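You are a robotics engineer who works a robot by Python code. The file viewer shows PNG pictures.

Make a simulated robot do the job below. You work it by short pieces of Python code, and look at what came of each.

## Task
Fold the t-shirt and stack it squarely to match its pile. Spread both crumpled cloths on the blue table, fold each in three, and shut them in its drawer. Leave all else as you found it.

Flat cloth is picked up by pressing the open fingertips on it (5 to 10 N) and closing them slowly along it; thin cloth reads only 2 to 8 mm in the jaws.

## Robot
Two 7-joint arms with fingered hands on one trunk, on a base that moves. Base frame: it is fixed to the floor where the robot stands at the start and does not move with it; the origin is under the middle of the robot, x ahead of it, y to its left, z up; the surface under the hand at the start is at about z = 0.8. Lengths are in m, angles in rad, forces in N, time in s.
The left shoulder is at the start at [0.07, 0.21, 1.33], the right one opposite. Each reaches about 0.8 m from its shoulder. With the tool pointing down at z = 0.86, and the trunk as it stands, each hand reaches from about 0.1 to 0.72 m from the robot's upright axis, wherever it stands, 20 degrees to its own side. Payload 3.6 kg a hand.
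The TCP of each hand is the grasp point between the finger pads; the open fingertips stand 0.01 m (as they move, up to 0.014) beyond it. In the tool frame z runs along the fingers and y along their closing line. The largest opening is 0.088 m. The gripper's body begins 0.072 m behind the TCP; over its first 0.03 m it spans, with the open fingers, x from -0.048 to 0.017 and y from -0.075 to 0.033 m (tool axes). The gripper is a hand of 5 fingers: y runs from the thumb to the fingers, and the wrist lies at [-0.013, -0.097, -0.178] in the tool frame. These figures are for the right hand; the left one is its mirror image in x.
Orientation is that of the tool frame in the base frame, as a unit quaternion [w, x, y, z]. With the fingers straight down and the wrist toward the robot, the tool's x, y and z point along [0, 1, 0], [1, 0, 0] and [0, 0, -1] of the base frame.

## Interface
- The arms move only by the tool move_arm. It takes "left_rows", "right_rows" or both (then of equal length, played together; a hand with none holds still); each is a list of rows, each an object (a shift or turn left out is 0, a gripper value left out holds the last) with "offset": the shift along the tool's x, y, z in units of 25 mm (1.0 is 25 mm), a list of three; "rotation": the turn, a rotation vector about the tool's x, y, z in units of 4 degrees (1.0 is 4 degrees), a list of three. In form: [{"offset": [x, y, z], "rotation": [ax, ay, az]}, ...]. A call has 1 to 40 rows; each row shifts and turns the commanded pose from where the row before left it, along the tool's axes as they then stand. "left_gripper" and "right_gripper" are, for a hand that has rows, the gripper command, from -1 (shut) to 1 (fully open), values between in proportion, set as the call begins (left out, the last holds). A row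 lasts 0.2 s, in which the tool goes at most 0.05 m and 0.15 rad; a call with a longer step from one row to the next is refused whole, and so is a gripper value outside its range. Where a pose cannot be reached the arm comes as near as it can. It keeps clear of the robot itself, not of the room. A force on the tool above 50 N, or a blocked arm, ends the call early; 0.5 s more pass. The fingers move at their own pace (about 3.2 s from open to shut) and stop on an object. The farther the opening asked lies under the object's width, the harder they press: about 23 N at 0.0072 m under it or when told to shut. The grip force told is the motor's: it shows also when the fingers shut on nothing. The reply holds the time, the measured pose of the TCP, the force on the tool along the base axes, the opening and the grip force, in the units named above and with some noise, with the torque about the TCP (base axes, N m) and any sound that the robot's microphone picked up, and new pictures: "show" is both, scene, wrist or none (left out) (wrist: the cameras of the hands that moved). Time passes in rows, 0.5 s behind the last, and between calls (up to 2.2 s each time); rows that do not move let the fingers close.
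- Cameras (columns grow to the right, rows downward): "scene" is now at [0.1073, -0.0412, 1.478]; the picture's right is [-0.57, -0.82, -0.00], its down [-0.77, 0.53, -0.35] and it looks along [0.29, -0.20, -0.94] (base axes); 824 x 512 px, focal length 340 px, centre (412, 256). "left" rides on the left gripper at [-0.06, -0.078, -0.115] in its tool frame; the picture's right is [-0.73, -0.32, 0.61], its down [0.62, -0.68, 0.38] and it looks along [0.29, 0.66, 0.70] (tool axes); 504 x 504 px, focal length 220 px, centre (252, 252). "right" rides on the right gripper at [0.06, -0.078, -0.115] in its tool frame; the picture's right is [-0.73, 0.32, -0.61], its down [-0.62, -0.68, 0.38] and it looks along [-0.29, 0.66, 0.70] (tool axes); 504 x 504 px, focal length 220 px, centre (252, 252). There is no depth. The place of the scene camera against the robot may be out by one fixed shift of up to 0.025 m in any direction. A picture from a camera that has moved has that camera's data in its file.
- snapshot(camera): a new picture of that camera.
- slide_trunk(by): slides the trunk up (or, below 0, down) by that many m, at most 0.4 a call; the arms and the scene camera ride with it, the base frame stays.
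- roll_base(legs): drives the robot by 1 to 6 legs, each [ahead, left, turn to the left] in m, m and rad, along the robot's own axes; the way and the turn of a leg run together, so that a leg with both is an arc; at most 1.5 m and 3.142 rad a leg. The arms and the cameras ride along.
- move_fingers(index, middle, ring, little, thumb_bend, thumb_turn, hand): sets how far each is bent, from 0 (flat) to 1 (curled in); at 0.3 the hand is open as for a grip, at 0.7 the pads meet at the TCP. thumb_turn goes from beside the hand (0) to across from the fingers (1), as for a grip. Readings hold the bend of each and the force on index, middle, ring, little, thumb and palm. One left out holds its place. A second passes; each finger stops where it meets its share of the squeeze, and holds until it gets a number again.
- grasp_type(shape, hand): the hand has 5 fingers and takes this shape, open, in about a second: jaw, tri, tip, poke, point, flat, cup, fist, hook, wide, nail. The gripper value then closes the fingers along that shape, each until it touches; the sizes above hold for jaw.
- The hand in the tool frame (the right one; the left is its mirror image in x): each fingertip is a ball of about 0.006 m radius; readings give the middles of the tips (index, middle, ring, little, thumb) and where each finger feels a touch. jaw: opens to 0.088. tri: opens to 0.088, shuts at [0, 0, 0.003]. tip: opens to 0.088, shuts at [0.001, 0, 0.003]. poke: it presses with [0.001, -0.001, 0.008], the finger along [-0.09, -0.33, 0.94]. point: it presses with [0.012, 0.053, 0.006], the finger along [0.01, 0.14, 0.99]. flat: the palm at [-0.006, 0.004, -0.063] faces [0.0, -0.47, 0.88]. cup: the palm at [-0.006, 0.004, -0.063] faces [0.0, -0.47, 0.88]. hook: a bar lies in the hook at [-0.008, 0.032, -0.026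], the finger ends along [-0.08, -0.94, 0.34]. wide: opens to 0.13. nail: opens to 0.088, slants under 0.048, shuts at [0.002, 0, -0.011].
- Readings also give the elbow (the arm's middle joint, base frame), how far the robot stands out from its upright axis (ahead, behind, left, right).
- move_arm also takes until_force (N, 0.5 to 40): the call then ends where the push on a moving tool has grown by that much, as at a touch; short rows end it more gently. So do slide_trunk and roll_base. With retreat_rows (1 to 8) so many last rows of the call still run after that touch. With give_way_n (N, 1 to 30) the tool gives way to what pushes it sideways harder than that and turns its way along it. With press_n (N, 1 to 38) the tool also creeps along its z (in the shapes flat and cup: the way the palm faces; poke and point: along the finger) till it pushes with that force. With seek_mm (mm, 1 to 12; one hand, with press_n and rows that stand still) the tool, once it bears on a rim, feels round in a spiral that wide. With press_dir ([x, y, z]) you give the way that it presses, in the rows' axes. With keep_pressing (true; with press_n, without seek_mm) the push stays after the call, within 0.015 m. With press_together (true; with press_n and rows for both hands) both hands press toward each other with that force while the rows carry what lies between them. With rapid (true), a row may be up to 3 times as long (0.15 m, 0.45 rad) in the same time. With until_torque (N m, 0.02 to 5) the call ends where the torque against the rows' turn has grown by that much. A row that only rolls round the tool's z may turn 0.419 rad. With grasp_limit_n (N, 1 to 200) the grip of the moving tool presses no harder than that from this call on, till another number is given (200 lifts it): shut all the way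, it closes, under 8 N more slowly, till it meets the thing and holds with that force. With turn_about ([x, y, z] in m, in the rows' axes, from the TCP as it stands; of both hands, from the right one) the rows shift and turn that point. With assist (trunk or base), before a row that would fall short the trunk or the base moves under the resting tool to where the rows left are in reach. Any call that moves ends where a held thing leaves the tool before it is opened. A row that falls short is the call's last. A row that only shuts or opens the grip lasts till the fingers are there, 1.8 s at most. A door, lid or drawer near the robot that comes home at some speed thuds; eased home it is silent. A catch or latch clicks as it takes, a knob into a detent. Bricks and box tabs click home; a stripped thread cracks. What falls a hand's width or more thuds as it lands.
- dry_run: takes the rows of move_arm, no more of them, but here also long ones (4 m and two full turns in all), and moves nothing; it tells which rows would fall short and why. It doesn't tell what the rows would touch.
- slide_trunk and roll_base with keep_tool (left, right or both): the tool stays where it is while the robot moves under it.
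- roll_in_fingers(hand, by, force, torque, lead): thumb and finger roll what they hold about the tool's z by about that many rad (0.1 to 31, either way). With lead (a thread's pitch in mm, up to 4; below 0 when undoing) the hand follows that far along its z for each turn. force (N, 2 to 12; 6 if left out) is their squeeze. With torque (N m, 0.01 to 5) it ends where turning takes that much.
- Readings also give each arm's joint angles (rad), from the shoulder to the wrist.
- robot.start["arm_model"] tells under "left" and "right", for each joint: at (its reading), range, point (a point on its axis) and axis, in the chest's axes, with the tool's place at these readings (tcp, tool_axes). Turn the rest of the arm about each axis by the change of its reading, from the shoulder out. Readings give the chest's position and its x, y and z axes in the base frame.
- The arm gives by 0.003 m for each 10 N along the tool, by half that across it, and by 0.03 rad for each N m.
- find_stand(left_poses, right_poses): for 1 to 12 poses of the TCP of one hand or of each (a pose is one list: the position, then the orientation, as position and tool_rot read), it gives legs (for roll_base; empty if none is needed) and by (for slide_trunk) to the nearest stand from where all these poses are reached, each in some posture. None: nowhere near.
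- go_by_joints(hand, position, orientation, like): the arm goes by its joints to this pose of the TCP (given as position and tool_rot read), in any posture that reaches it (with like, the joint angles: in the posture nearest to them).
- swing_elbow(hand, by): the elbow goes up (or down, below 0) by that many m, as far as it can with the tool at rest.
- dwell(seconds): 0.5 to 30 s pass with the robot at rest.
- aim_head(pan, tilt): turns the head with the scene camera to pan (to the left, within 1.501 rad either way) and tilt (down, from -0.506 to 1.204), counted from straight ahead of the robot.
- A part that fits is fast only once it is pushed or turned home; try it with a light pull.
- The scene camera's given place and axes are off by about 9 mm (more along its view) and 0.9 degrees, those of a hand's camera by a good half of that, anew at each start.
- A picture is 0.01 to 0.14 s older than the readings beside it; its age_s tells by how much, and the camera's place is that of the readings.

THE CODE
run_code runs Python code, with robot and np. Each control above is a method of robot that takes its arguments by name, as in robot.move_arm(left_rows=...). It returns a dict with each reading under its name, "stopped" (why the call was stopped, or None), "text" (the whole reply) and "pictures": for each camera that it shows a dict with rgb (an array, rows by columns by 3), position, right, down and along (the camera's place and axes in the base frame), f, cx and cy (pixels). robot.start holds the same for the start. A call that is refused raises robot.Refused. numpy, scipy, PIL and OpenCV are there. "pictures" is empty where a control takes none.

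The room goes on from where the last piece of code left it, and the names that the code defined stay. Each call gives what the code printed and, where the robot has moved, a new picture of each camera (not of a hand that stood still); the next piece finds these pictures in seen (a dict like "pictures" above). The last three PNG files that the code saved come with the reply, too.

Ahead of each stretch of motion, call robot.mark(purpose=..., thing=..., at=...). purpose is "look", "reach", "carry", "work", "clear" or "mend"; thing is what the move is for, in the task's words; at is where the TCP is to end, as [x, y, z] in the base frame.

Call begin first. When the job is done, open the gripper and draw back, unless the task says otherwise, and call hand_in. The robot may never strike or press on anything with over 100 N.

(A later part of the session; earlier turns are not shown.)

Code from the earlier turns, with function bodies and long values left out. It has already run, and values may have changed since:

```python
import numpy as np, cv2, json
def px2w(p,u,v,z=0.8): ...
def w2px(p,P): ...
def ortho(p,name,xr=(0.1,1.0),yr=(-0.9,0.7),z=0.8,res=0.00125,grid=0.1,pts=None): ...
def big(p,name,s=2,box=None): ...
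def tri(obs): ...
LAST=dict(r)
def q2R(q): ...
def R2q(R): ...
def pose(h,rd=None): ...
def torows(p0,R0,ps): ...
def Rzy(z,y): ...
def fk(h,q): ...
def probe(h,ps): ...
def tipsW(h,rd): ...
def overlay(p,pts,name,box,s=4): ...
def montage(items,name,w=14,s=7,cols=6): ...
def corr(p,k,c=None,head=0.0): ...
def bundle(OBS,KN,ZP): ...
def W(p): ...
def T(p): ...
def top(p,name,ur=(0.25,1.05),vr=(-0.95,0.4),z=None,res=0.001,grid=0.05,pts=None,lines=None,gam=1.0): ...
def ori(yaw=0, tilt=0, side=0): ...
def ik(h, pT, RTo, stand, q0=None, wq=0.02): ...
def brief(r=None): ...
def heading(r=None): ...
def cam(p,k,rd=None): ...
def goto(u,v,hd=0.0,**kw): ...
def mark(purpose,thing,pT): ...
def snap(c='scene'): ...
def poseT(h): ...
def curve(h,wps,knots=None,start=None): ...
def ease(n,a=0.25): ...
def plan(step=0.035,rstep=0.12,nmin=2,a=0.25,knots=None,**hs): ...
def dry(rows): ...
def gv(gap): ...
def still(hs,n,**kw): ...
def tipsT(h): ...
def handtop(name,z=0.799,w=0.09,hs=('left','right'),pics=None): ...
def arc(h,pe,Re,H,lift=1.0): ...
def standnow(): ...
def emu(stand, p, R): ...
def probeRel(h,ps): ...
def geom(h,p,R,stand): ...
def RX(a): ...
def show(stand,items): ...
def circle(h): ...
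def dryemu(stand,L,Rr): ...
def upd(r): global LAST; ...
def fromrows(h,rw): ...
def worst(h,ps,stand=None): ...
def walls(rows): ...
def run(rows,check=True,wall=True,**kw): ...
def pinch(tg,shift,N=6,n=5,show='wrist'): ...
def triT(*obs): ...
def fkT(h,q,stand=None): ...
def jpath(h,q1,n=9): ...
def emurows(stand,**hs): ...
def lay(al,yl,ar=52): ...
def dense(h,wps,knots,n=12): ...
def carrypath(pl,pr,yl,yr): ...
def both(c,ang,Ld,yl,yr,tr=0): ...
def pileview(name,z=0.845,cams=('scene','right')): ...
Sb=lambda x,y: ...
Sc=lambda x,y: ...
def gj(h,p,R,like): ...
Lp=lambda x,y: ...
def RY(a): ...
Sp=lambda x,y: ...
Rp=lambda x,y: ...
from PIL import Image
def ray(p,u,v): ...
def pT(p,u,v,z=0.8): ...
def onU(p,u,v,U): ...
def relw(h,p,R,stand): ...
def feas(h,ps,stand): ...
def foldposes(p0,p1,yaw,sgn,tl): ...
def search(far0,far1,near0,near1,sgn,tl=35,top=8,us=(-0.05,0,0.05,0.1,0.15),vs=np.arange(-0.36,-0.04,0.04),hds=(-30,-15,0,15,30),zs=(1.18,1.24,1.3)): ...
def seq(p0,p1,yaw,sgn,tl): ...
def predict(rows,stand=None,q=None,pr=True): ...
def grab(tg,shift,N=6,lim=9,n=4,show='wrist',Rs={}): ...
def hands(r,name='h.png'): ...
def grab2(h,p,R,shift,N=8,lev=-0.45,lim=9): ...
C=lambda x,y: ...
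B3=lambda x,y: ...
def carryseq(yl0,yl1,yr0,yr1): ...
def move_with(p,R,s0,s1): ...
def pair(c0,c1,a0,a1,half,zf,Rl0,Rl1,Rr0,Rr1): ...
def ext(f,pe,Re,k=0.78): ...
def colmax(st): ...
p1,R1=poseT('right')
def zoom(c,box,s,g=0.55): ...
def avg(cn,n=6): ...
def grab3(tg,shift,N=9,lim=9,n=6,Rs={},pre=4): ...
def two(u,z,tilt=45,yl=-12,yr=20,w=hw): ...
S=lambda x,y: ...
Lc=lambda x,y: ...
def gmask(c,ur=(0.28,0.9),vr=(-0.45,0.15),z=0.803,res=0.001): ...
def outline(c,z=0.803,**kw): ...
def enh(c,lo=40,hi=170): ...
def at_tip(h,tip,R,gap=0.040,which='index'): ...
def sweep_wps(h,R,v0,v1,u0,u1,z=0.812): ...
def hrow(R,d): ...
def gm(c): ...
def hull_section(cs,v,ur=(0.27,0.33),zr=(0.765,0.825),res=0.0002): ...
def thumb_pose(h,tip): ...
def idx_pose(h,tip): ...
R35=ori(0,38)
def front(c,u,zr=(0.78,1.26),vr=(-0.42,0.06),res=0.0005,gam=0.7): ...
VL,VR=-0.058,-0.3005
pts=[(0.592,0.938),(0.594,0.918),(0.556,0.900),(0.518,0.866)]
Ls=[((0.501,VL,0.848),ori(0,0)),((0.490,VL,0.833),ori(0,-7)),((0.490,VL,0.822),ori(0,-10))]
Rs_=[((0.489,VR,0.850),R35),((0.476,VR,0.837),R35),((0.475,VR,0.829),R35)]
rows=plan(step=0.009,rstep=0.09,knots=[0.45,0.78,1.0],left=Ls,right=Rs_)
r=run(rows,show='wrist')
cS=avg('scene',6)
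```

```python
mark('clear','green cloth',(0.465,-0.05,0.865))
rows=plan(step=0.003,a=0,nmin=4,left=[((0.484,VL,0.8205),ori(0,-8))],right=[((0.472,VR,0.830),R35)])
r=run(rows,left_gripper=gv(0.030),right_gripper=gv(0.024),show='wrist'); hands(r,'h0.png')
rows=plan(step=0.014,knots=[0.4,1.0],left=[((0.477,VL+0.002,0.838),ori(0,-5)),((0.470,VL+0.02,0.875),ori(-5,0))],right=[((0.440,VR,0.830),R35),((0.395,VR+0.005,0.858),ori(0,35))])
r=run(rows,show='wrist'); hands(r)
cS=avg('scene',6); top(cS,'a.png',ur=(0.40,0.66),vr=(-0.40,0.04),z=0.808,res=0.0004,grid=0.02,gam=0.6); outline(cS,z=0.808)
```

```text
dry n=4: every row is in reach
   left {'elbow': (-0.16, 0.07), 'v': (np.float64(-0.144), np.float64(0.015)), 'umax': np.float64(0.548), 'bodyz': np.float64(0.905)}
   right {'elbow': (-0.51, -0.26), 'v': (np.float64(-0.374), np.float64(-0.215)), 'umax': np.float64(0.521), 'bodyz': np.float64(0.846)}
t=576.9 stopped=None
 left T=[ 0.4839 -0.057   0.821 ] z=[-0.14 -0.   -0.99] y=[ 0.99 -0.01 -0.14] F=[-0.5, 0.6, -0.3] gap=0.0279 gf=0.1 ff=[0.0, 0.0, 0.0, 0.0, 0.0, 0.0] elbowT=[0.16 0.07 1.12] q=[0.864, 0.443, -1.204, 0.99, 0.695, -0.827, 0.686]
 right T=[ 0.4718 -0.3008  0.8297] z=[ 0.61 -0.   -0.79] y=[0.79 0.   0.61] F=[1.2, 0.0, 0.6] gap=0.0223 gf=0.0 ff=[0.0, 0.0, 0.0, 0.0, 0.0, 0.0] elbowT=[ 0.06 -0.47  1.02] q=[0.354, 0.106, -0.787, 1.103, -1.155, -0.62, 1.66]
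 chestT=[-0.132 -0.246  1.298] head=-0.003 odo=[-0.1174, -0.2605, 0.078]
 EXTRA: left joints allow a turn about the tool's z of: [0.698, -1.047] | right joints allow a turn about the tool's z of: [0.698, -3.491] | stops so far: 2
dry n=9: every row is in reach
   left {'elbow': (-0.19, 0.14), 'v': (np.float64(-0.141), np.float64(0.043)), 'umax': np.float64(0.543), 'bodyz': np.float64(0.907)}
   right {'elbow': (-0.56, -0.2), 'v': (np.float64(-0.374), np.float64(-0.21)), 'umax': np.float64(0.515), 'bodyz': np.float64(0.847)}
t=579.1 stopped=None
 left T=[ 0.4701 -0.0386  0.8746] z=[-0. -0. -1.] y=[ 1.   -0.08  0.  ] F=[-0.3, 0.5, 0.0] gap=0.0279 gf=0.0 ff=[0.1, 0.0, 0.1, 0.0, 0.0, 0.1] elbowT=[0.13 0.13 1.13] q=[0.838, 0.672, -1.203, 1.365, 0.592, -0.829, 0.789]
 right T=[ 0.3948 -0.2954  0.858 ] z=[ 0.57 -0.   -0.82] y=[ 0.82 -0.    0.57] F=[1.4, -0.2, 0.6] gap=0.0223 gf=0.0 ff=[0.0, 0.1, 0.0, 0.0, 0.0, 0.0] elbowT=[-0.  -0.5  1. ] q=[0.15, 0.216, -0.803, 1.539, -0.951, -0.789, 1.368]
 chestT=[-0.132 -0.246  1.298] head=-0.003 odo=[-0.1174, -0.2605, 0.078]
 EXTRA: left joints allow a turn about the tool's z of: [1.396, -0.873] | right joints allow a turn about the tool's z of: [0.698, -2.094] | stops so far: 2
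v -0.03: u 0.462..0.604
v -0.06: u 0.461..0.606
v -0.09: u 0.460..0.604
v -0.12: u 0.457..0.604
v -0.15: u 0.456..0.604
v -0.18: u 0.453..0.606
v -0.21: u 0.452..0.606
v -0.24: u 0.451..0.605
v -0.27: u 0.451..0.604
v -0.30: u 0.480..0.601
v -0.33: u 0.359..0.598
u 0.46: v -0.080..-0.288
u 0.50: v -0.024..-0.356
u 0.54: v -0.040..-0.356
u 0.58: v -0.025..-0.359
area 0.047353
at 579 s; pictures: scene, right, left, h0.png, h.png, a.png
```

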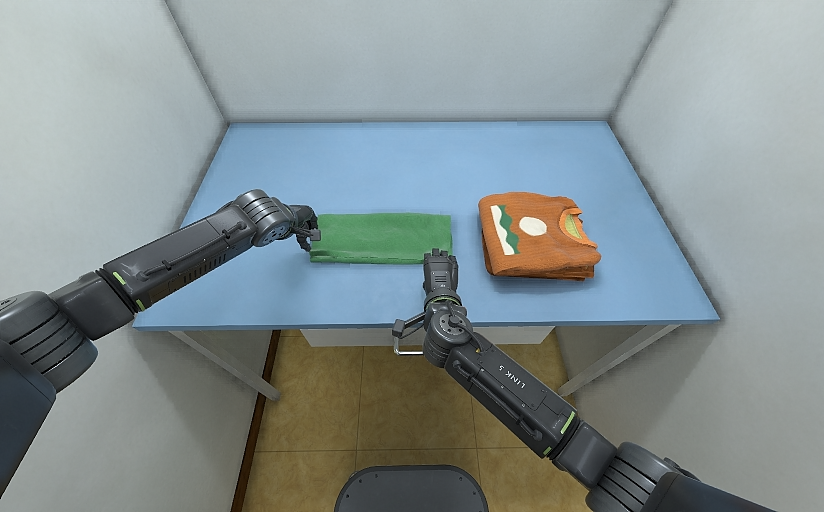

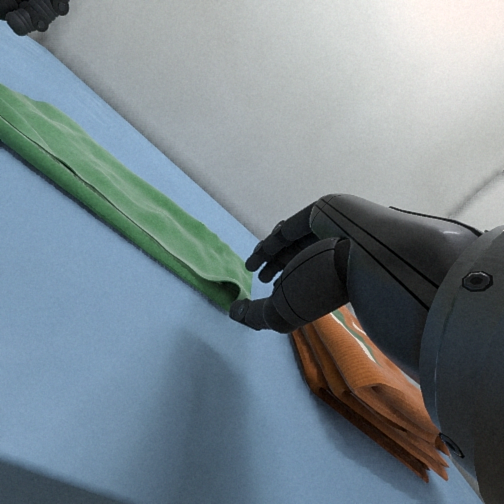

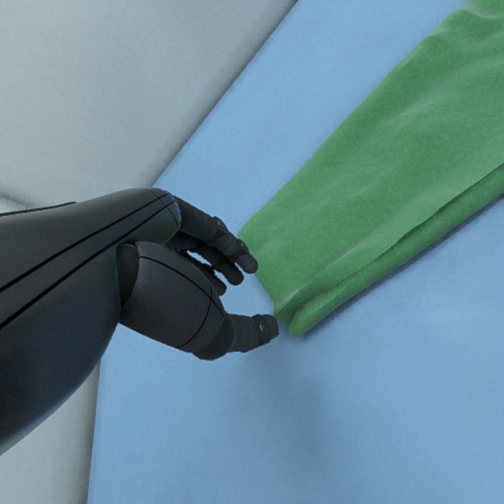

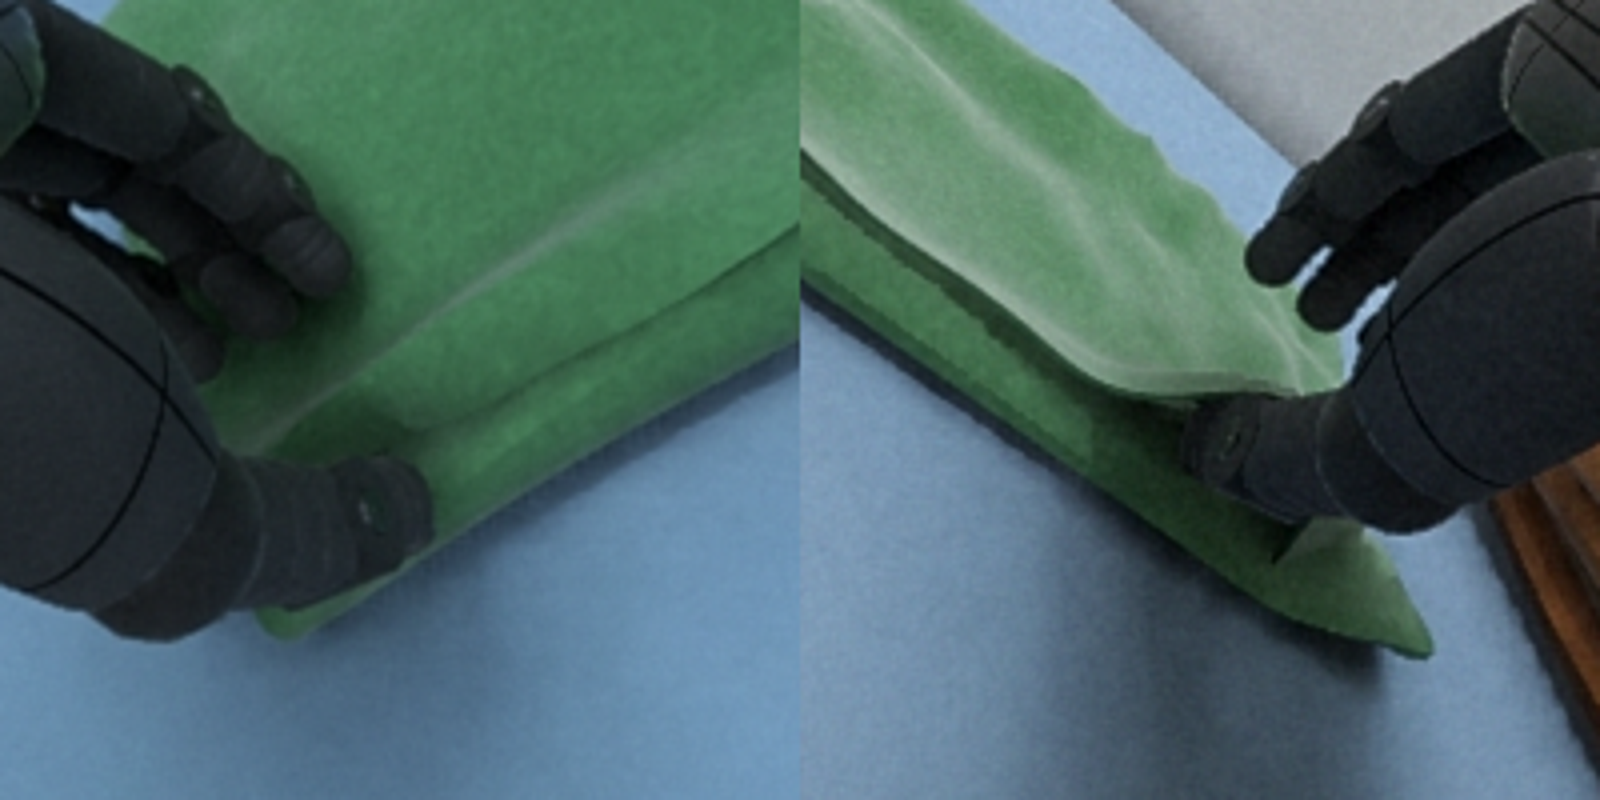

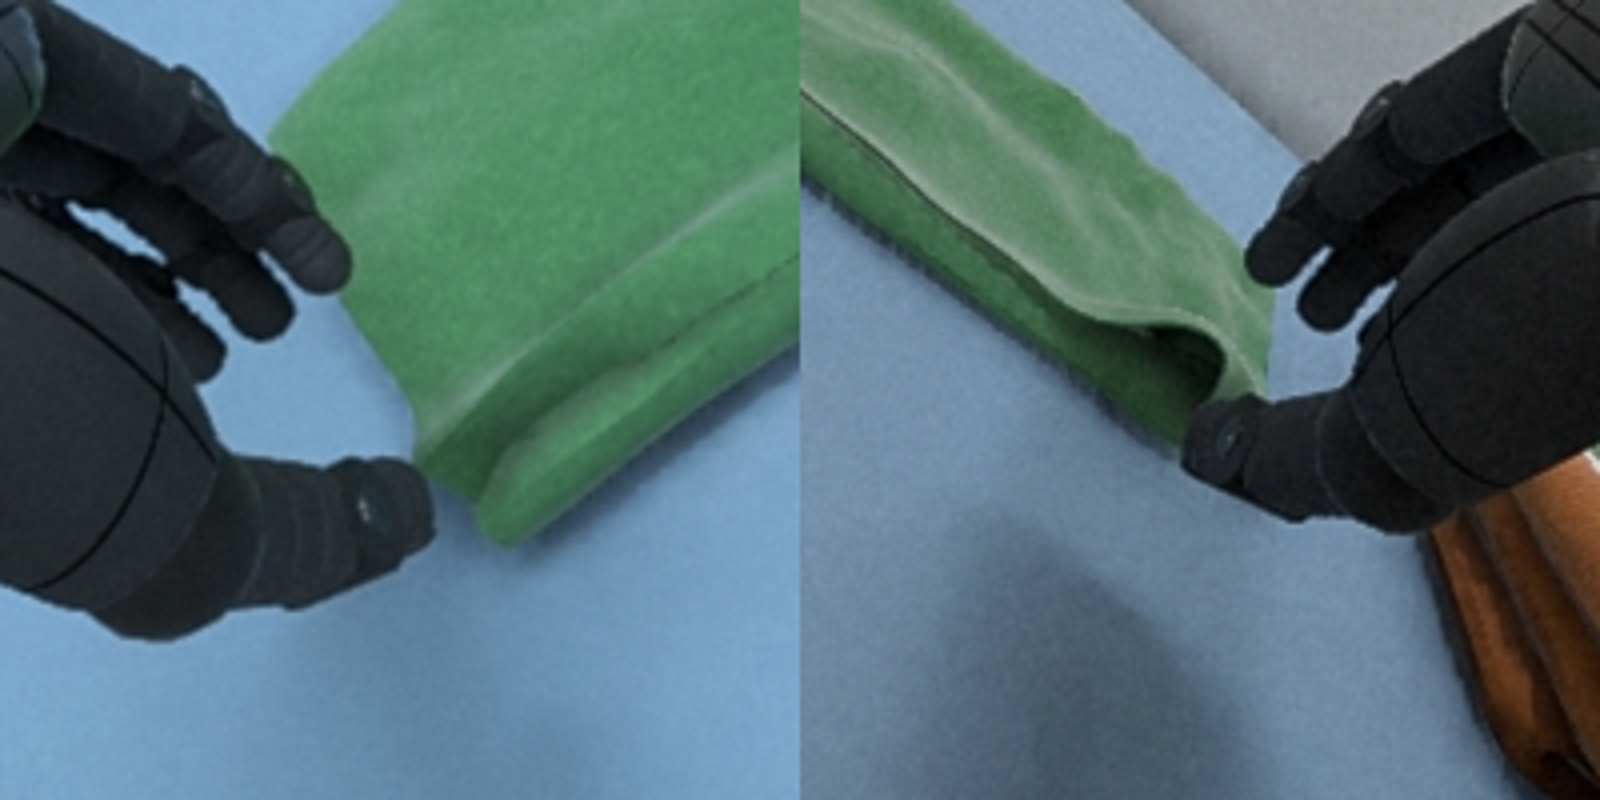

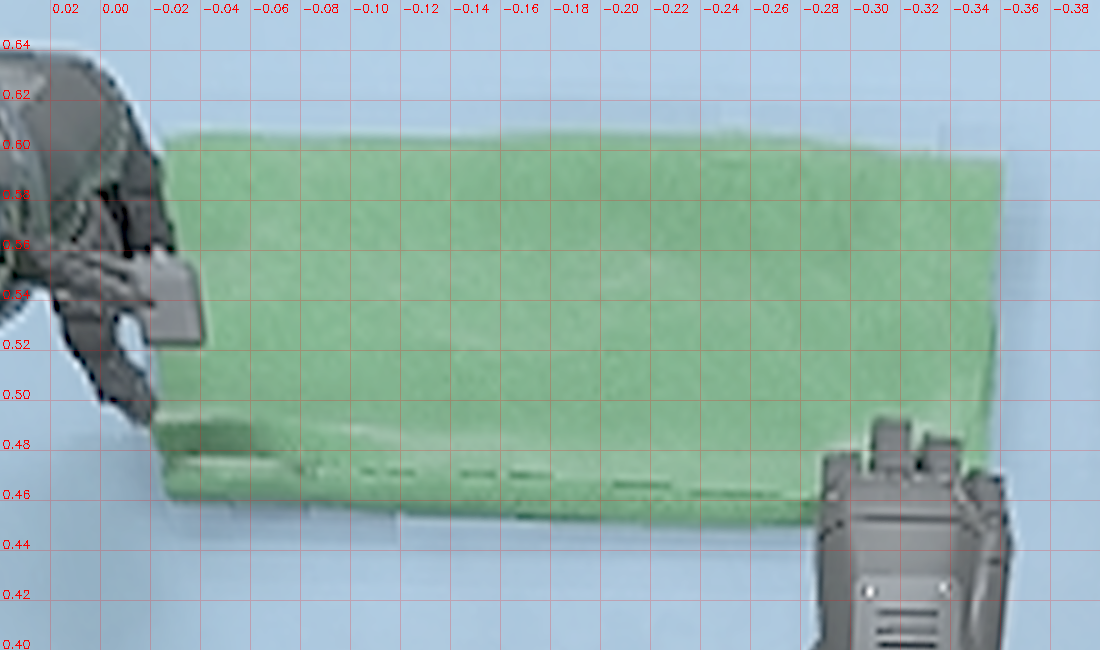

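```python
RH=ori(0,30); zt=RH.apply([0,0,1]); bar=np.array([0.276,-0.279,0.710])
RLp=ori(-10,4.5); RRp=ori(10,4.5)
rowsH=plan(step=0.03,knots=[0.45,0.8,1.0],right=[((0.285,-0.285,0.845),ori(0,32)),((0.247,-0.279,0.785),RH),(bar-0.042*zt,RH)],
           left=[((0.474,-0.055,0.872),ori(-8,3)),((0.478,-0.068,0.868),RLp),((0.479,-0.072,0.865),RLp)])
dry(rowsH);walls(rowsH);predict(rowsH)
st=standnow()
print('pull'); dryemu(st,None,[(bar,RH),((0.15,-0.279,0.71),RH),((0.06,-0.279,0.71),RH),((0.03,-0.279,0.71),RH),((0.01,-0.279,0.71),RH)])
L=[((0.479,-0.072,0.814),RLp),((0.50,-0.09,0.95),RY(15)*RLp),((0.27,-0.17,0.93),RY(15)*RLp),((0.265,-0.17,0.80),RY(10)*RLp),((0.19,-0.17,0.745),RY(0)*RLp),((0.13,-0.17,0.697),RY(-14)*RLp),((0.14,-0.17,0.80),RY(-5)*RLp)]
Rr=[((p[0]-0.005,p[1]-0.235,p[2]),R*RLp.inv()*RRp) for p,R in L]
print('lay'); dryemu(st,L,Rr)
for h,sq in (('left',L),('right',Rr)):
    q=np.array(LAST[h+'_joint angles'])
    for p,R in sq:
        q,e1,e2,el=ik(h,np.array(p),R,st,q0=q,wq=0.05); print(h,np.round(p,3),geom(h,p,R,st)[1:],e1,e2,el,q)
```

```text
dry n=11: every row is in reach
   right {'elbow': (-0.57, -0.18), 'v': (np.float64(-0.367), np.float64(-0.194)), 'umax': np.float64(0.433), 'bodyz': np.float64(0.778)}
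   left {'elbow': (-0.2, 0.14), 'v': (np.float64(-0.141), np.float64(0.042)), 'umax': np.float64(0.546), 'bodyz': np.float64(0.939)}
right elbow v -0.52 -0.5 z 0.99 1.0 end [-0.07 -0.5   0.99] [-0.08  0.21 -0.95  1.39 -1.31 -0.86  1.77]
left elbow v 0.12 0.13 z 1.12 1.13 end [0.14 0.12 1.12] [ 0.81  0.6  -1.21  1.32  0.5  -0.73  0.78]
pull
dry n=5: right hand would fall short: row 5 (row 5: the arm would meet the robot's body; short by 0.01 m and 0.0 rad; no clear posture reaches the last pose from here; it does with the base 0.0 m ahead and 0.1 to the left; it does with the tool turned by [-0.017, 0.262, 0.0] rad about the base axes; with assist the robot looks for a place from which the rows are in reach)
lay
dry n=7: every row is in reach
left [ 0.479 -0.072  0.814] (53, (-0.17, 0.1)) 0.0 0.0 [0.14 0.09 1.1 ] [ 0.77  0.51 -1.23  1.13  0.46 -0.59  0.78]
left [ 0.5  -0.09  0.95] (34, (-0.24, 0.14)) 0.0 0.0 [0.13 0.13 1.12] [ 0.78  0.64 -1.09  1.55  0.19 -0.8   0.93]
left [ 0.27 -0.17  0.93] (24, (-0.33, 0.15)) 0.0 0.0 [0.03 0.14 1.06] [ 0.34  0.69 -1.21  2.23 -0.36 -1.3   1.2 ]
left [ 0.265 -0.17   0.8  ] (40, (-0.3, 0.12)) 0.0 0.0 [0.02 0.12 1.04] [ 0.26  0.6  -1.26  1.82 -0.48 -1.02  1.38]
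left [ 0.19  -0.17   0.745] (40, (-0.3, 0.12)) 0.0 0.0 [-0.01  0.11  1.03] [ 0.16  0.59 -1.31  1.77 -0.44 -1.01  1.41]
left [ 0.13  -0.17   0.697] (41, (-0.29, 0.11)) 0.0 0.0 [-0.02  0.11  1.03] [ 0.14  0.56 -1.35  1.68 -0.22 -0.97  1.36]
left [ 0.14 -0.17  0.8 ] (39, (-0.32, 0.14)) 0.0 0.0 [-0.02  0.14  1.04] [ 0.12  0.68 -1.33  2.08 -0.34 -1.21  1.33]
right [ 0.474 -0.307  0.814] (42, (-0.52, -0.27)) 0.0 0.0 [ 0.12 -0.49  1.06] [ 0.6   0.17 -0.84  1.05  0.14 -0.77  0.63]
right [ 0.495 -0.325  0.95 ] (32, (-0.59, -0.22)) 0.0 0.0 [ 0.12 -0.53  1.06] [ 0.58  0.32 -0.76  1.52  0.02 -0.93  0.67]
right [ 0.265 -0.405  0.93 ] (35, (-0.71, -0.18)) 0.0 0.0 [-0.08 -0.66  1.07] [-0.15  0.77 -0.62  2.31 -0.26 -0.98  0.91]
right [ 0.26  -0.405  0.8  ] (45, (-0.67, -0.22)) 0.0 0.0 [-0.09 -0.62  1.04] [-0.17  0.62 -0.68  1.89 -0.39 -0.7   0.99]
right [ 0.185 -0.405  0.745] (44, (-0.67, -0.23)) 0.0 0.0 [-0.11 -0.62  1.04] [-0.27  0.63 -0.72  1.84 -0.37 -0.7   1.01]
right [ 0.125 -0.405  0.697] (45, (-0.66, -0.24)) 0.0 0.0 [-0.11 -0.62  1.04] [-0.24  0.63 -0.81  1.74 -0.15 -0.74  0.94]
right [ 0.135 -0.405  0.8  ] (43, (-0.69, -0.2)) 0.0 0.0 [-0.13 -0.65  1.07] [-0.38  0.76 -0.72  2.14 -0.27 -0.9   0.98]
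at 579 s; pictures: scene
```

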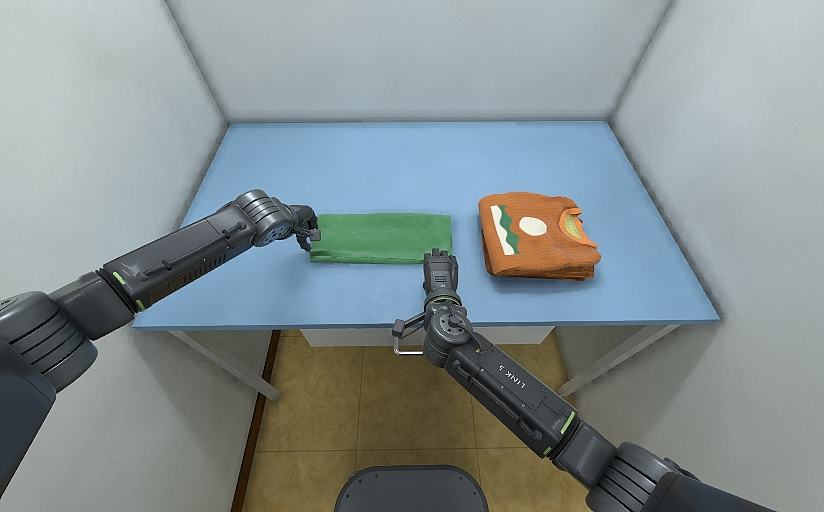

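```python
mark('reach','drawer',(0.276,-0.279,0.710))
r=run(rowsH,show='wrist',right_gripper=gv(0.031),left_gripper=gv(0.047),grasp_limit_n=200)
Rc=cam(r['pictures']['right'],'R'); im=Rc['rgb'].copy()
for v in (-0.225,-0.358):
    for u in (0.275,0.31):
        uv,_=w2px(Rc,W([u,v,0.716])); cv2.circle(im,(int(uv[0]),int(uv[1])),2,(255,0,255),-1)
Image.fromarray(im).resize((1008,1008),Image.BICUBIC).save('h.png')
cS=avg('scene',6); top(cS,'a.png',ur=(0.40,0.66),vr=(-0.40,0.04),z=0.808,res=0.0004,grid=0.02,gam=0.6); outline(cS,z=0.808)
```

```text
dry n=11: every row is in reach
   right {'elbow': (-0.57, -0.18), 'v': (np.float64(-0.367), np.float64(-0.194)), 'umax': np.float64(0.433), 'bodyz': np.float64(0.778)}
   left {'elbow': (-0.2, 0.14), 'v': (np.float64(-0.141), np.float64(0.042)), 'umax': np.float64(0.546), 'bodyz': np.float64(0.939)}
t=581.9 stopped=None
 left T=[ 0.4786 -0.0717  0.8653] z=[ 0.08 -0.02 -1.  ] y=[ 0.98 -0.17  0.08] F=[0.8, 1.0, -0.5] gap=0.0461 gf=0.0 ff=[0.1, 0.0, 0.1, 0.0, 0.0, 0.1] elbowT=[0.14 0.12 1.12] q=[0.815, 0.607, -1.208, 1.325, 0.503, -0.73, 0.78]
 right T=[ 0.2554 -0.2787  0.7461] z=[ 0.5  -0.   -0.86] y=[ 0.86 -0.    0.5 ] F=[1.3, 0.3, 0.9] gap=0.0281 gf=0.1 ff=[0.0, 0.1, 0.0, 0.1, 0.1, 0.0] elbowT=[-0.07 -0.5   0.99] q=[-0.079, 0.204, -0.948, 1.379, -1.328, -0.859, 1.777]
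 chestT=[-0.133 -0.246  1.298] head=-0.003 odo=[-0.1174, -0.2605, 0.078]
 EXTRA: left joints allow a turn about the tool's z of: [0.349, -1.047] | right joints allow a turn about the tool's z of: [0.873, -2.269] | stops so far: 2
v 0.00: u 0.592..0.594
v -0.03: u 0.463..0.509
v -0.06: u 0.462..0.561
v -0.09: u 0.460..0.604
v -0.12: u 0.457..0.604
v -0.15: u 0.456..0.604
v -0.18: u 0.453..0.606
v -0.21: u 0.452..0.605
v -0.24: u 0.451..0.605
v -0.27: u 0.451..0.604
v -0.30: u 0.451..0.601
v -0.33: u 0.451..0.598
u 0.46: v -0.085..-0.354
u 0.50: v -0.025..-0.356
u 0.54: v -0.050..-0.356
u 0.58: v -0.072..-0.359
area 0.044749
at 582 s; pictures: scene, right, left, h.png, a.png
```

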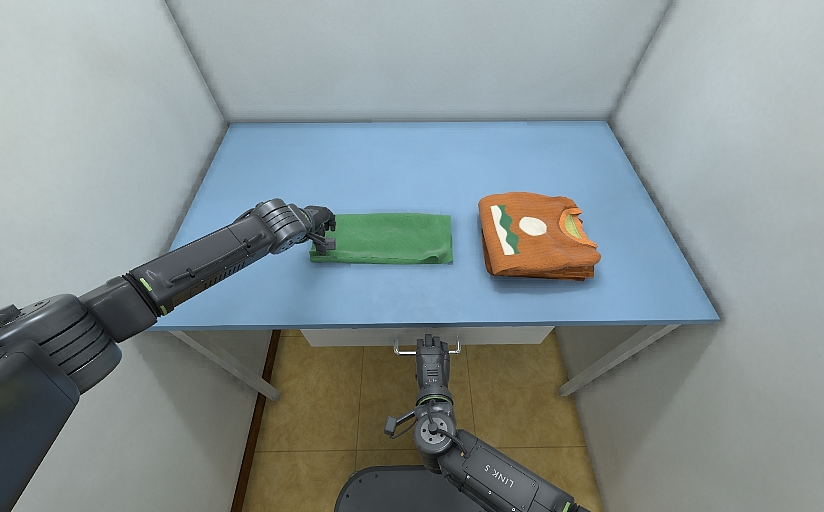

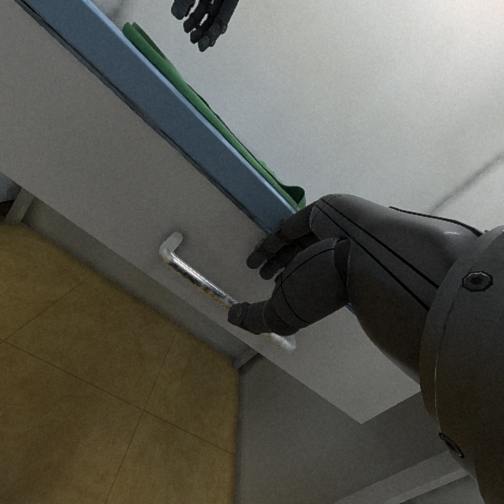

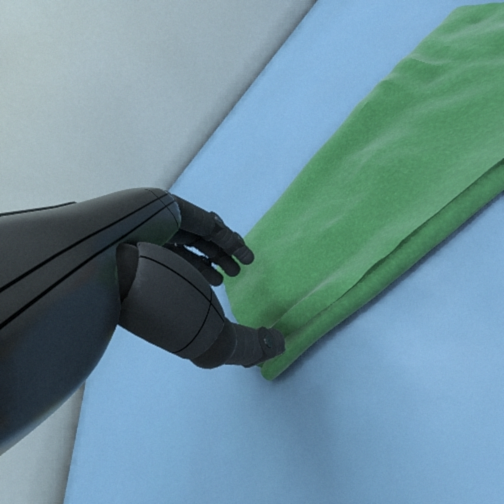

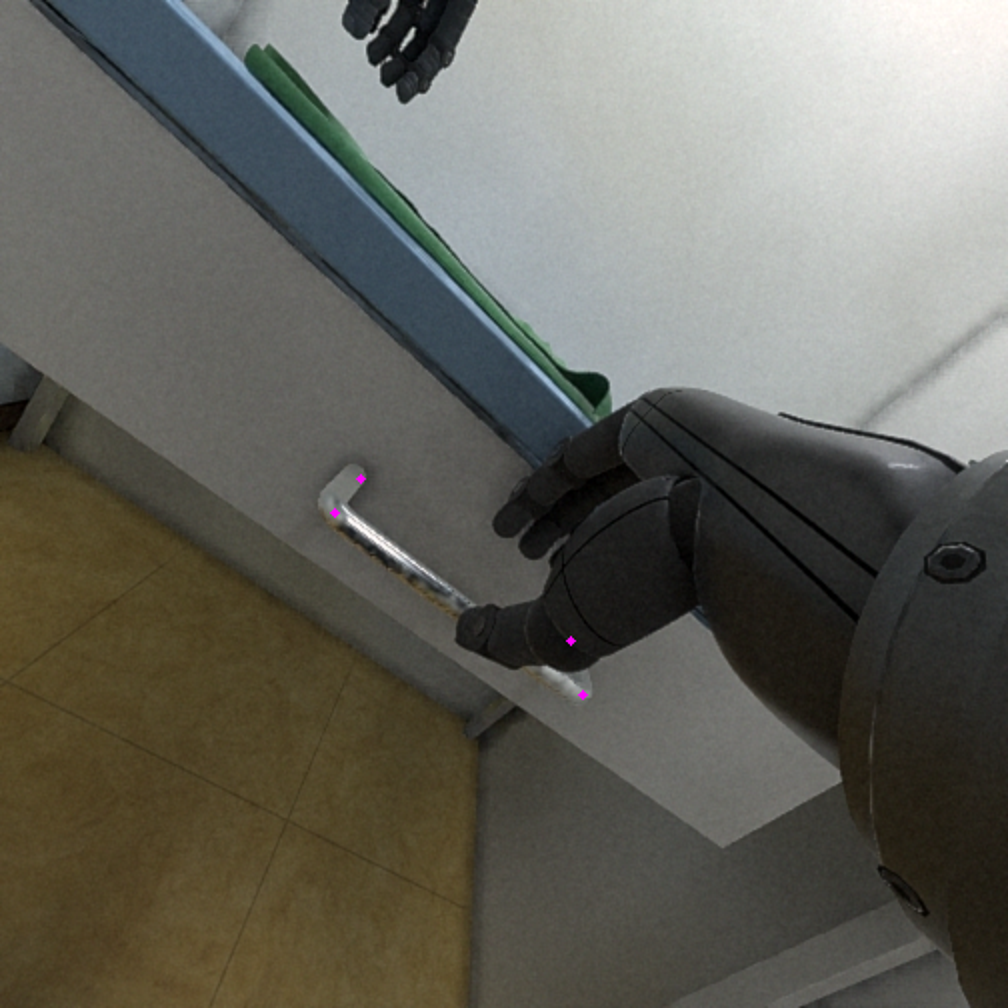

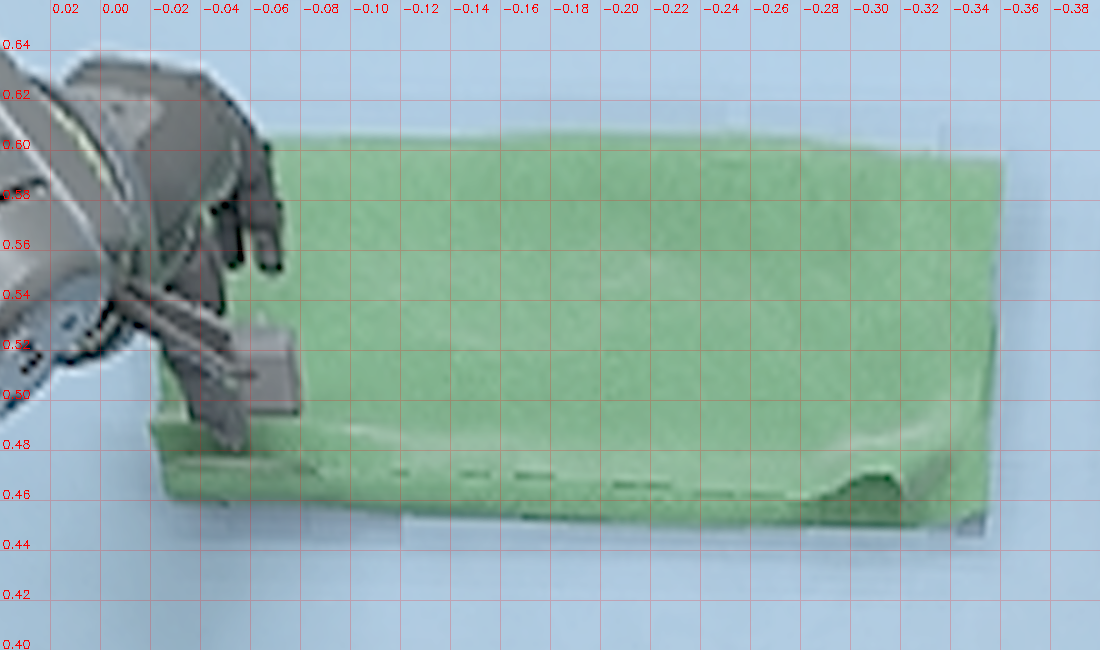

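```python
run(plan(step=0.014,nmin=3,right=[(bar,RH)]))
r=still(['right'],4,right_gripper=-1); print(tipsT('right').round(3))
assert r['right_finger_gap']>0.004
mark('work','drawer',(0.035,-0.279,0.710))
p1,_=poseT('right')
rows=plan(step=0.015,right=[((0.036,p1[1],p1[2]),None)]); predict(rows)
r=run(rows,give_way_n=10,show='scene')
cS=avg('scene',4); top(cS,'a.png',ur=(0.0,0.42),vr=(-0.6,0.02),z=0.68,res=0.0006,grid=0.05,gam=0.7)
```

```text
dry n=4: every row is in reach
   right {'elbow': (-0.52, -0.22), 'v': (np.float64(-0.352), np.float64(-0.193)), 'umax': np.float64(0.328), 'bodyz': np.float64(0.742)}
t=583.4 stopped=None
 left T=[ 0.4785 -0.0716  0.8654] z=[ 0.08 -0.02 -1.  ] y=[ 0.98 -0.17  0.08] F=[0.4, 0.8, -0.2] gap=0.0461 gf=0.1 ff=[0.1, 0.0, 0.0, 0.0, 0.0, 0.1] elbowT=[0.14 0.12 1.12] q=[0.815, 0.607, -1.208, 1.325, 0.504, -0.73, 0.78]
 right T=[ 0.275  -0.2794  0.7101] z=[ 0.5  -0.   -0.87] y=[ 0.87 -0.    0.5 ] F=[-0.4, 0.3, 2.1] gap=0.0279 gf=0.1 ff=[0.0, 1.6, 0.0, 0.0, 0.0, 0.0] elbowT=[-0.05 -0.48  0.99] q=[0.014, 0.138, -0.965, 1.134, -1.403, -0.819, 1.948]
 chestT=[-0.133 -0.246  1.298] head=-0.003 odo=[-0.1175, -0.2605, 0.078]
 EXTRA: right joints allow a turn about the tool's z of: [0.698, -2.094] | stops so far: 2
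t=585.5 stopped=None
 left T=[ 0.4793 -0.0722  0.8651] z=[ 0.08 -0.02 -1.  ] y=[ 0.98 -0.17  0.08] F=[0.7, 0.8, 0.0] gap=0.0461 gf=0.1 ff=[0.0, 0.0, 0.0, 0.1, 0.0, 0.1] elbowT=[0.14 0.12 1.12] q=[0.815, 0.607, -1.208, 1.326, 0.503, -0.731, 0.78]
 right T=[ 0.2764 -0.2796  0.7086] z=[ 0.5  -0.   -0.87] y=[0.87 0.   0.5 ] F=[2.0, -1.1, 0.9] gap=0.0000 gf=22.5 ff=[13.2, 2.1, 1.9, 7.2, 25.4, 0.1] elbowT=[-0.04 -0.48  0.99] q=[0.019, 0.138, -0.967, 1.127, -1.403, -0.812, 1.948]
 chestT=[-0.132 -0.247  1.298] head=-0.004 odo=[-0.1174, -0.2605, 0.078]
 EXTRA: right joints allow a turn about the tool's z of: [0.698, -2.094] | stops so far: 2
[[ 0.279 -0.275  0.707]
 [ 0.278 -0.288  0.709]
 [ 0.279 -0.302  0.71 ]
 [ 0.277 -0.315  0.72 ]
 [ 0.272 -0.28   0.704]]
Traceback (most recent call last):
  File "code223", line 3, in <module>
    assert r['right_finger_gap']>0.004
           ^^^^^^^^^^^^^^^^^^^^^^^^^^^
AssertionError
at 586 s; pictures: scene, right
```

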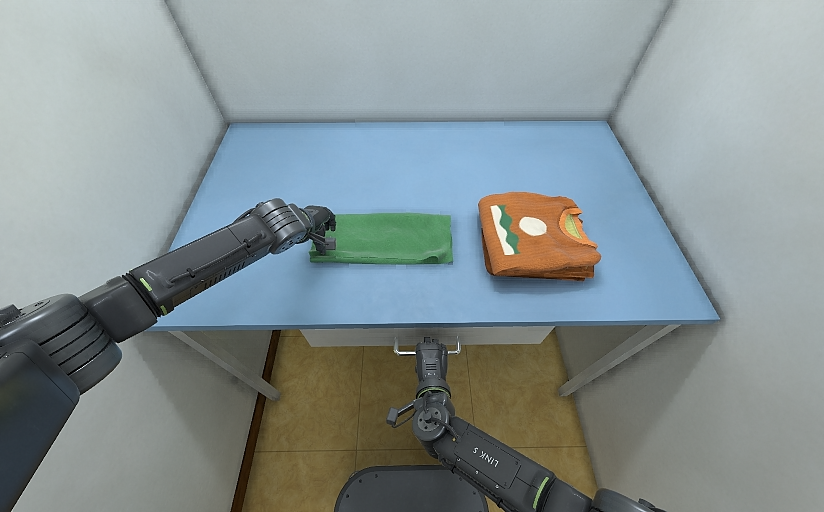

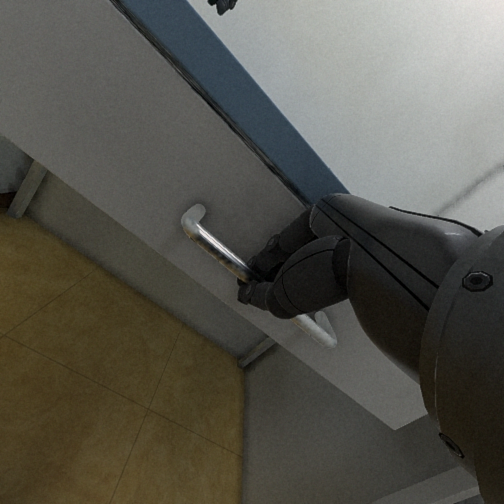

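```python
mark('work','drawer',(0.036,-0.279,0.709))
p1,_=poseT('right')
rows=plan(step=0.015,right=[((0.036,p1[1],p1[2]),None)]); predict(rows)
r=run(rows,give_way_n=10,show='scene')
cS=avg('scene',4); top(cS,'a.png',ur=(0.0,0.42),vr=(-0.6,0.02),z=0.68,res=0.0006,grid=0.05,gam=0.7)
```

```text
right elbow v -0.5 -0.48 z 0.99 1.01 end [-0.17 -0.5   1.01] [-0.4   0.25 -1.15  1.28 -1.7  -1.16  2.13]
dry n=21: every row is in reach
   right {'elbow': (-0.52, -0.22), 'v': (np.float64(-0.353), np.float64(-0.195)), 'umax': np.float64(0.325), 'bodyz': np.float64(0.741)}
t=590.2 stopped=None
 left T=[ 0.4802 -0.0714  0.8642] z=[ 0.08 -0.02 -1.  ] y=[ 0.98 -0.17  0.08] F=[0.1, 0.6, -0.4] gap=0.0461 gf=0.0 ff=[0.0, 0.0, 0.0, 0.1, 0.1, 0.1] elbowT=[0.14 0.12 1.12] q=[0.813, 0.607, -1.208, 1.328, 0.501, -0.731, 0.782]
 right T=[ 0.0429 -0.2783  0.7084] z=[ 0.5  -0.   -0.87] y=[0.87 0.01 0.5 ] F=[18.2, 5.9, 0.6] gap=0.0000 gf=22.9 ff=[15.7, 3.4, 3.8, 8.9, 21.6, 0.1] elbowT=[-0.17 -0.5   1.01] q=[-0.391, 0.243, -1.152, 1.274, -1.698, -1.159, 2.128]
 chestT=[-0.13  -0.245  1.298] head=-0.003 odo=[-0.1174, -0.2605, 0.078]
 EXTRA: right joints allow a turn about the tool's z of: [0.0, -4.014] | stops so far: 2
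at 590 s; pictures: scene, right, a.png
```

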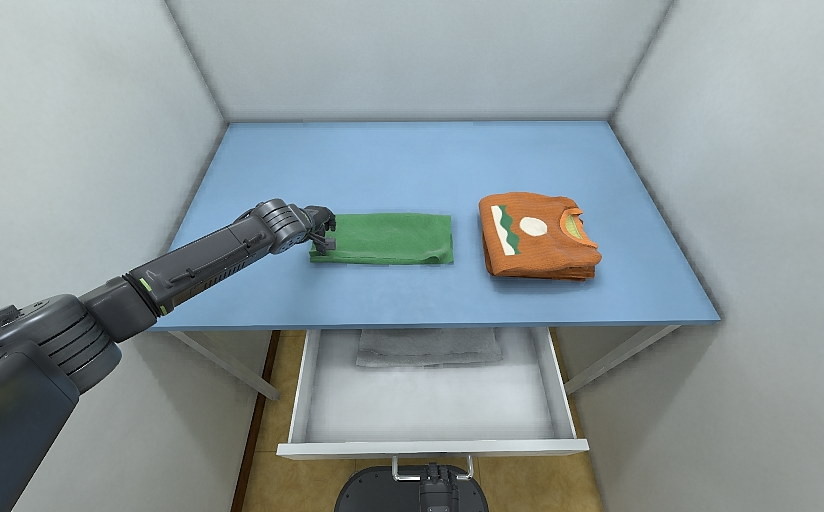

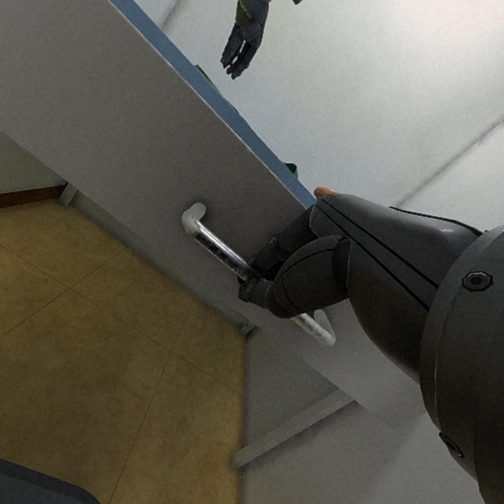

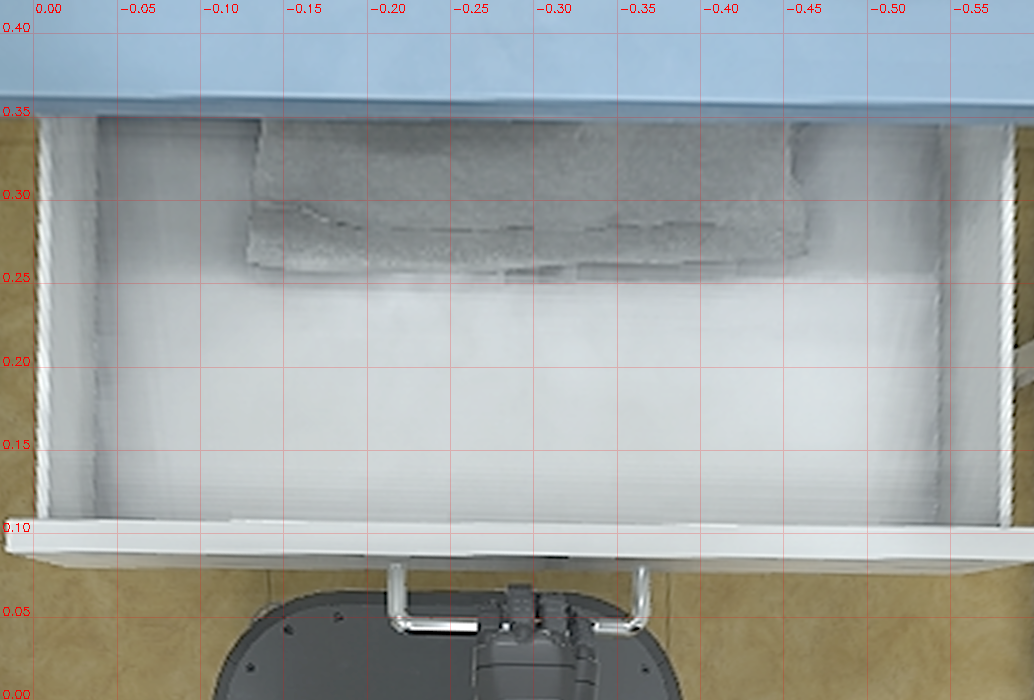

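```python
mark('clear','drawer',(0.042,-0.279,0.79))
run({'right_rows':[hrow(RH,np.array([0.002,0,0]))]*3},check=False,wall=False,right_gripper=gv(0.029))
p1,_=poseT('right')
mark('reach','green cloth',(0.470,-0.306,0.815))
rows=plan(step=0.04,a=0.18,knots=[0.2,0.36,0.62,1.0],right=[((p1[0]-0.004,p1[1],0.765),None),((0.085,-0.283,0.835),ori(2,26)),((0.26,-0.295,0.885),ori(6,15)),((0.470,-0.306,0.862),RRp)]); predict(rows)
n0=5
r=run({'right_rows':rows['right_rows']},show='wrist'); 
still(['right'],1,right_gripper=gv(0.047)) if False else None
print(tipsT('right').round(4))
```

```text
right {'elbow': (-0.52, -0.22), 'v': (np.float64(-0.352), np.float64(-0.194)), 'umax': np.float64(0.101), 'bodyz': np.float64(0.74)}
t=591.4 stopped=None
 left T=[ 0.4787 -0.0723  0.8652] z=[ 0.08 -0.02 -1.  ] y=[ 0.98 -0.17  0.08] F=[-0.2, 0.2, -0.6] gap=0.0461 gf=0.0 ff=[0.0, 0.0, 0.0, 0.1, 0.0, 0.1] elbowT=[0.14 0.11 1.12] q=[0.815, 0.604, -1.21, 1.318, 0.506, -0.728, 0.777]
 right T=[ 0.0413 -0.2803  0.7101] z=[ 0.5   0.   -0.87] y=[ 0.87 -0.    0.5 ] F=[1.4, 0.2, 0.7] gap=0.0275 gf=0.1 ff=[0.0, 0.0, 0.0, 0.1, 0.1, 0.0] elbowT=[-0.17 -0.51  1.01] q=[-0.394, 0.25, -1.148, 1.292, -1.688, -1.154, 2.124]
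 chestT=[-0.134 -0.246  1.298] head=-0.004 odo=[-0.1176, -0.2606, 0.078]
 EXTRA: right joints allow a turn about the tool's z of: [0.175, -4.014] | stops so far: 2
right elbow v -0.56 -0.5 z 1.01 1.06 end [ 0.12 -0.5   1.06] [ 0.58  0.2  -0.78  1.25  0.16 -0.94  0.58]
dry n=24: every row is in reach
   right {'elbow': (-0.61, -0.15), 'v': (np.float64(-0.398), np.float64(-0.196)), 'umax': np.float64(0.537), 'bodyz': np.float64(0.745)}
t=596.7 stopped=None
 left T=[ 0.4792 -0.072   0.8651] z=[ 0.08 -0.02 -1.  ] y=[ 0.98 -0.17  0.08] F=[0.0, 0.1, -0.4] gap=0.0461 gf=0.0 ff=[0.0, 0.0, 0.0, 0.0, 0.0, 0.0] elbowT=[0.14 0.12 1.12] q=[0.813, 0.609, -1.208, 1.33, 0.501, -0.731, 0.784]
 right T=[ 0.4703 -0.3044  0.8621] z=[ 0.07  0.02 -1.  ] y=[0.98 0.17 0.08] F=[0.5, 0.4, 1.0] gap=0.0281 gf=0.1 ff=[0.0, 0.0, 0.0, 0.0, 0.1, 0.1] elbowT=[ 0.11 -0.49  1.05] q=[0.553, 0.173, -0.723, 1.267, 0.133, -0.953, 0.536]
 chestT=[-0.131 -0.246  1.298] head=-0.003 odo=[-0.1174, -0.2605, 0.078]
 EXTRA: right joints allow a turn about the tool's z of: [1.047, -1.396] | stops so far: 2
[[ 0.49   -0.2955  0.8593]
 [ 0.4913 -0.3094  0.861 ]
 [ 0.4948 -0.3237  0.8639]
 [ 0.4987 -0.3364  0.8733]
 [ 0.4491 -0.3076  0.858 ]]
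at 597 s; pictures: scene, right
```

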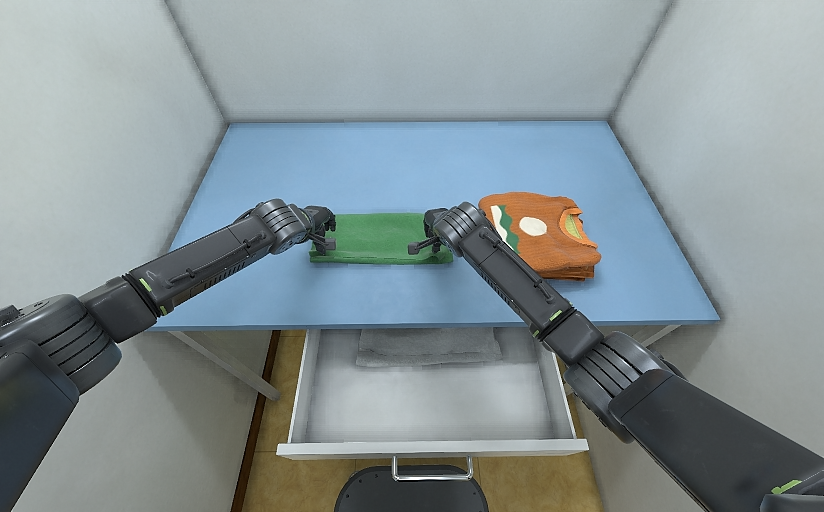

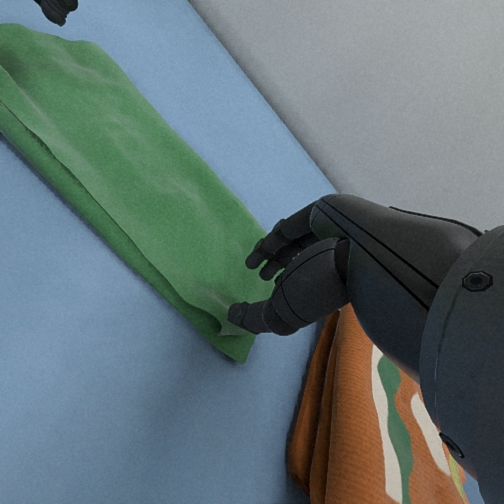

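```python
cL=avg('left',4);cR=avg('right',4)
a=top(cL,None,ur=(0.42,0.56),vr=(-0.15,-0.01),z=0.805,res=0.0002,grid=0.02,gam=0.7,pts=tipsT('left'))
b=top(cR,None,ur=(0.42,0.56),vr=(-0.38,-0.24),z=0.805,res=0.0002,grid=0.02,gam=0.6,pts=tipsT('right'))
Image.fromarray(np.hstack([a[:699,:699],b[:699,:699]])).save('a.png'); print(tipsT('left').round(4))
```

```text
[[ 0.5074 -0.0814  0.864 ]
 [ 0.5095 -0.0683  0.8651]
 [ 0.5131 -0.0541  0.8671]
 [ 0.5152 -0.0415  0.877 ]
 [ 0.4497 -0.0665  0.8593]]
at 597 s; pictures: a.png
```

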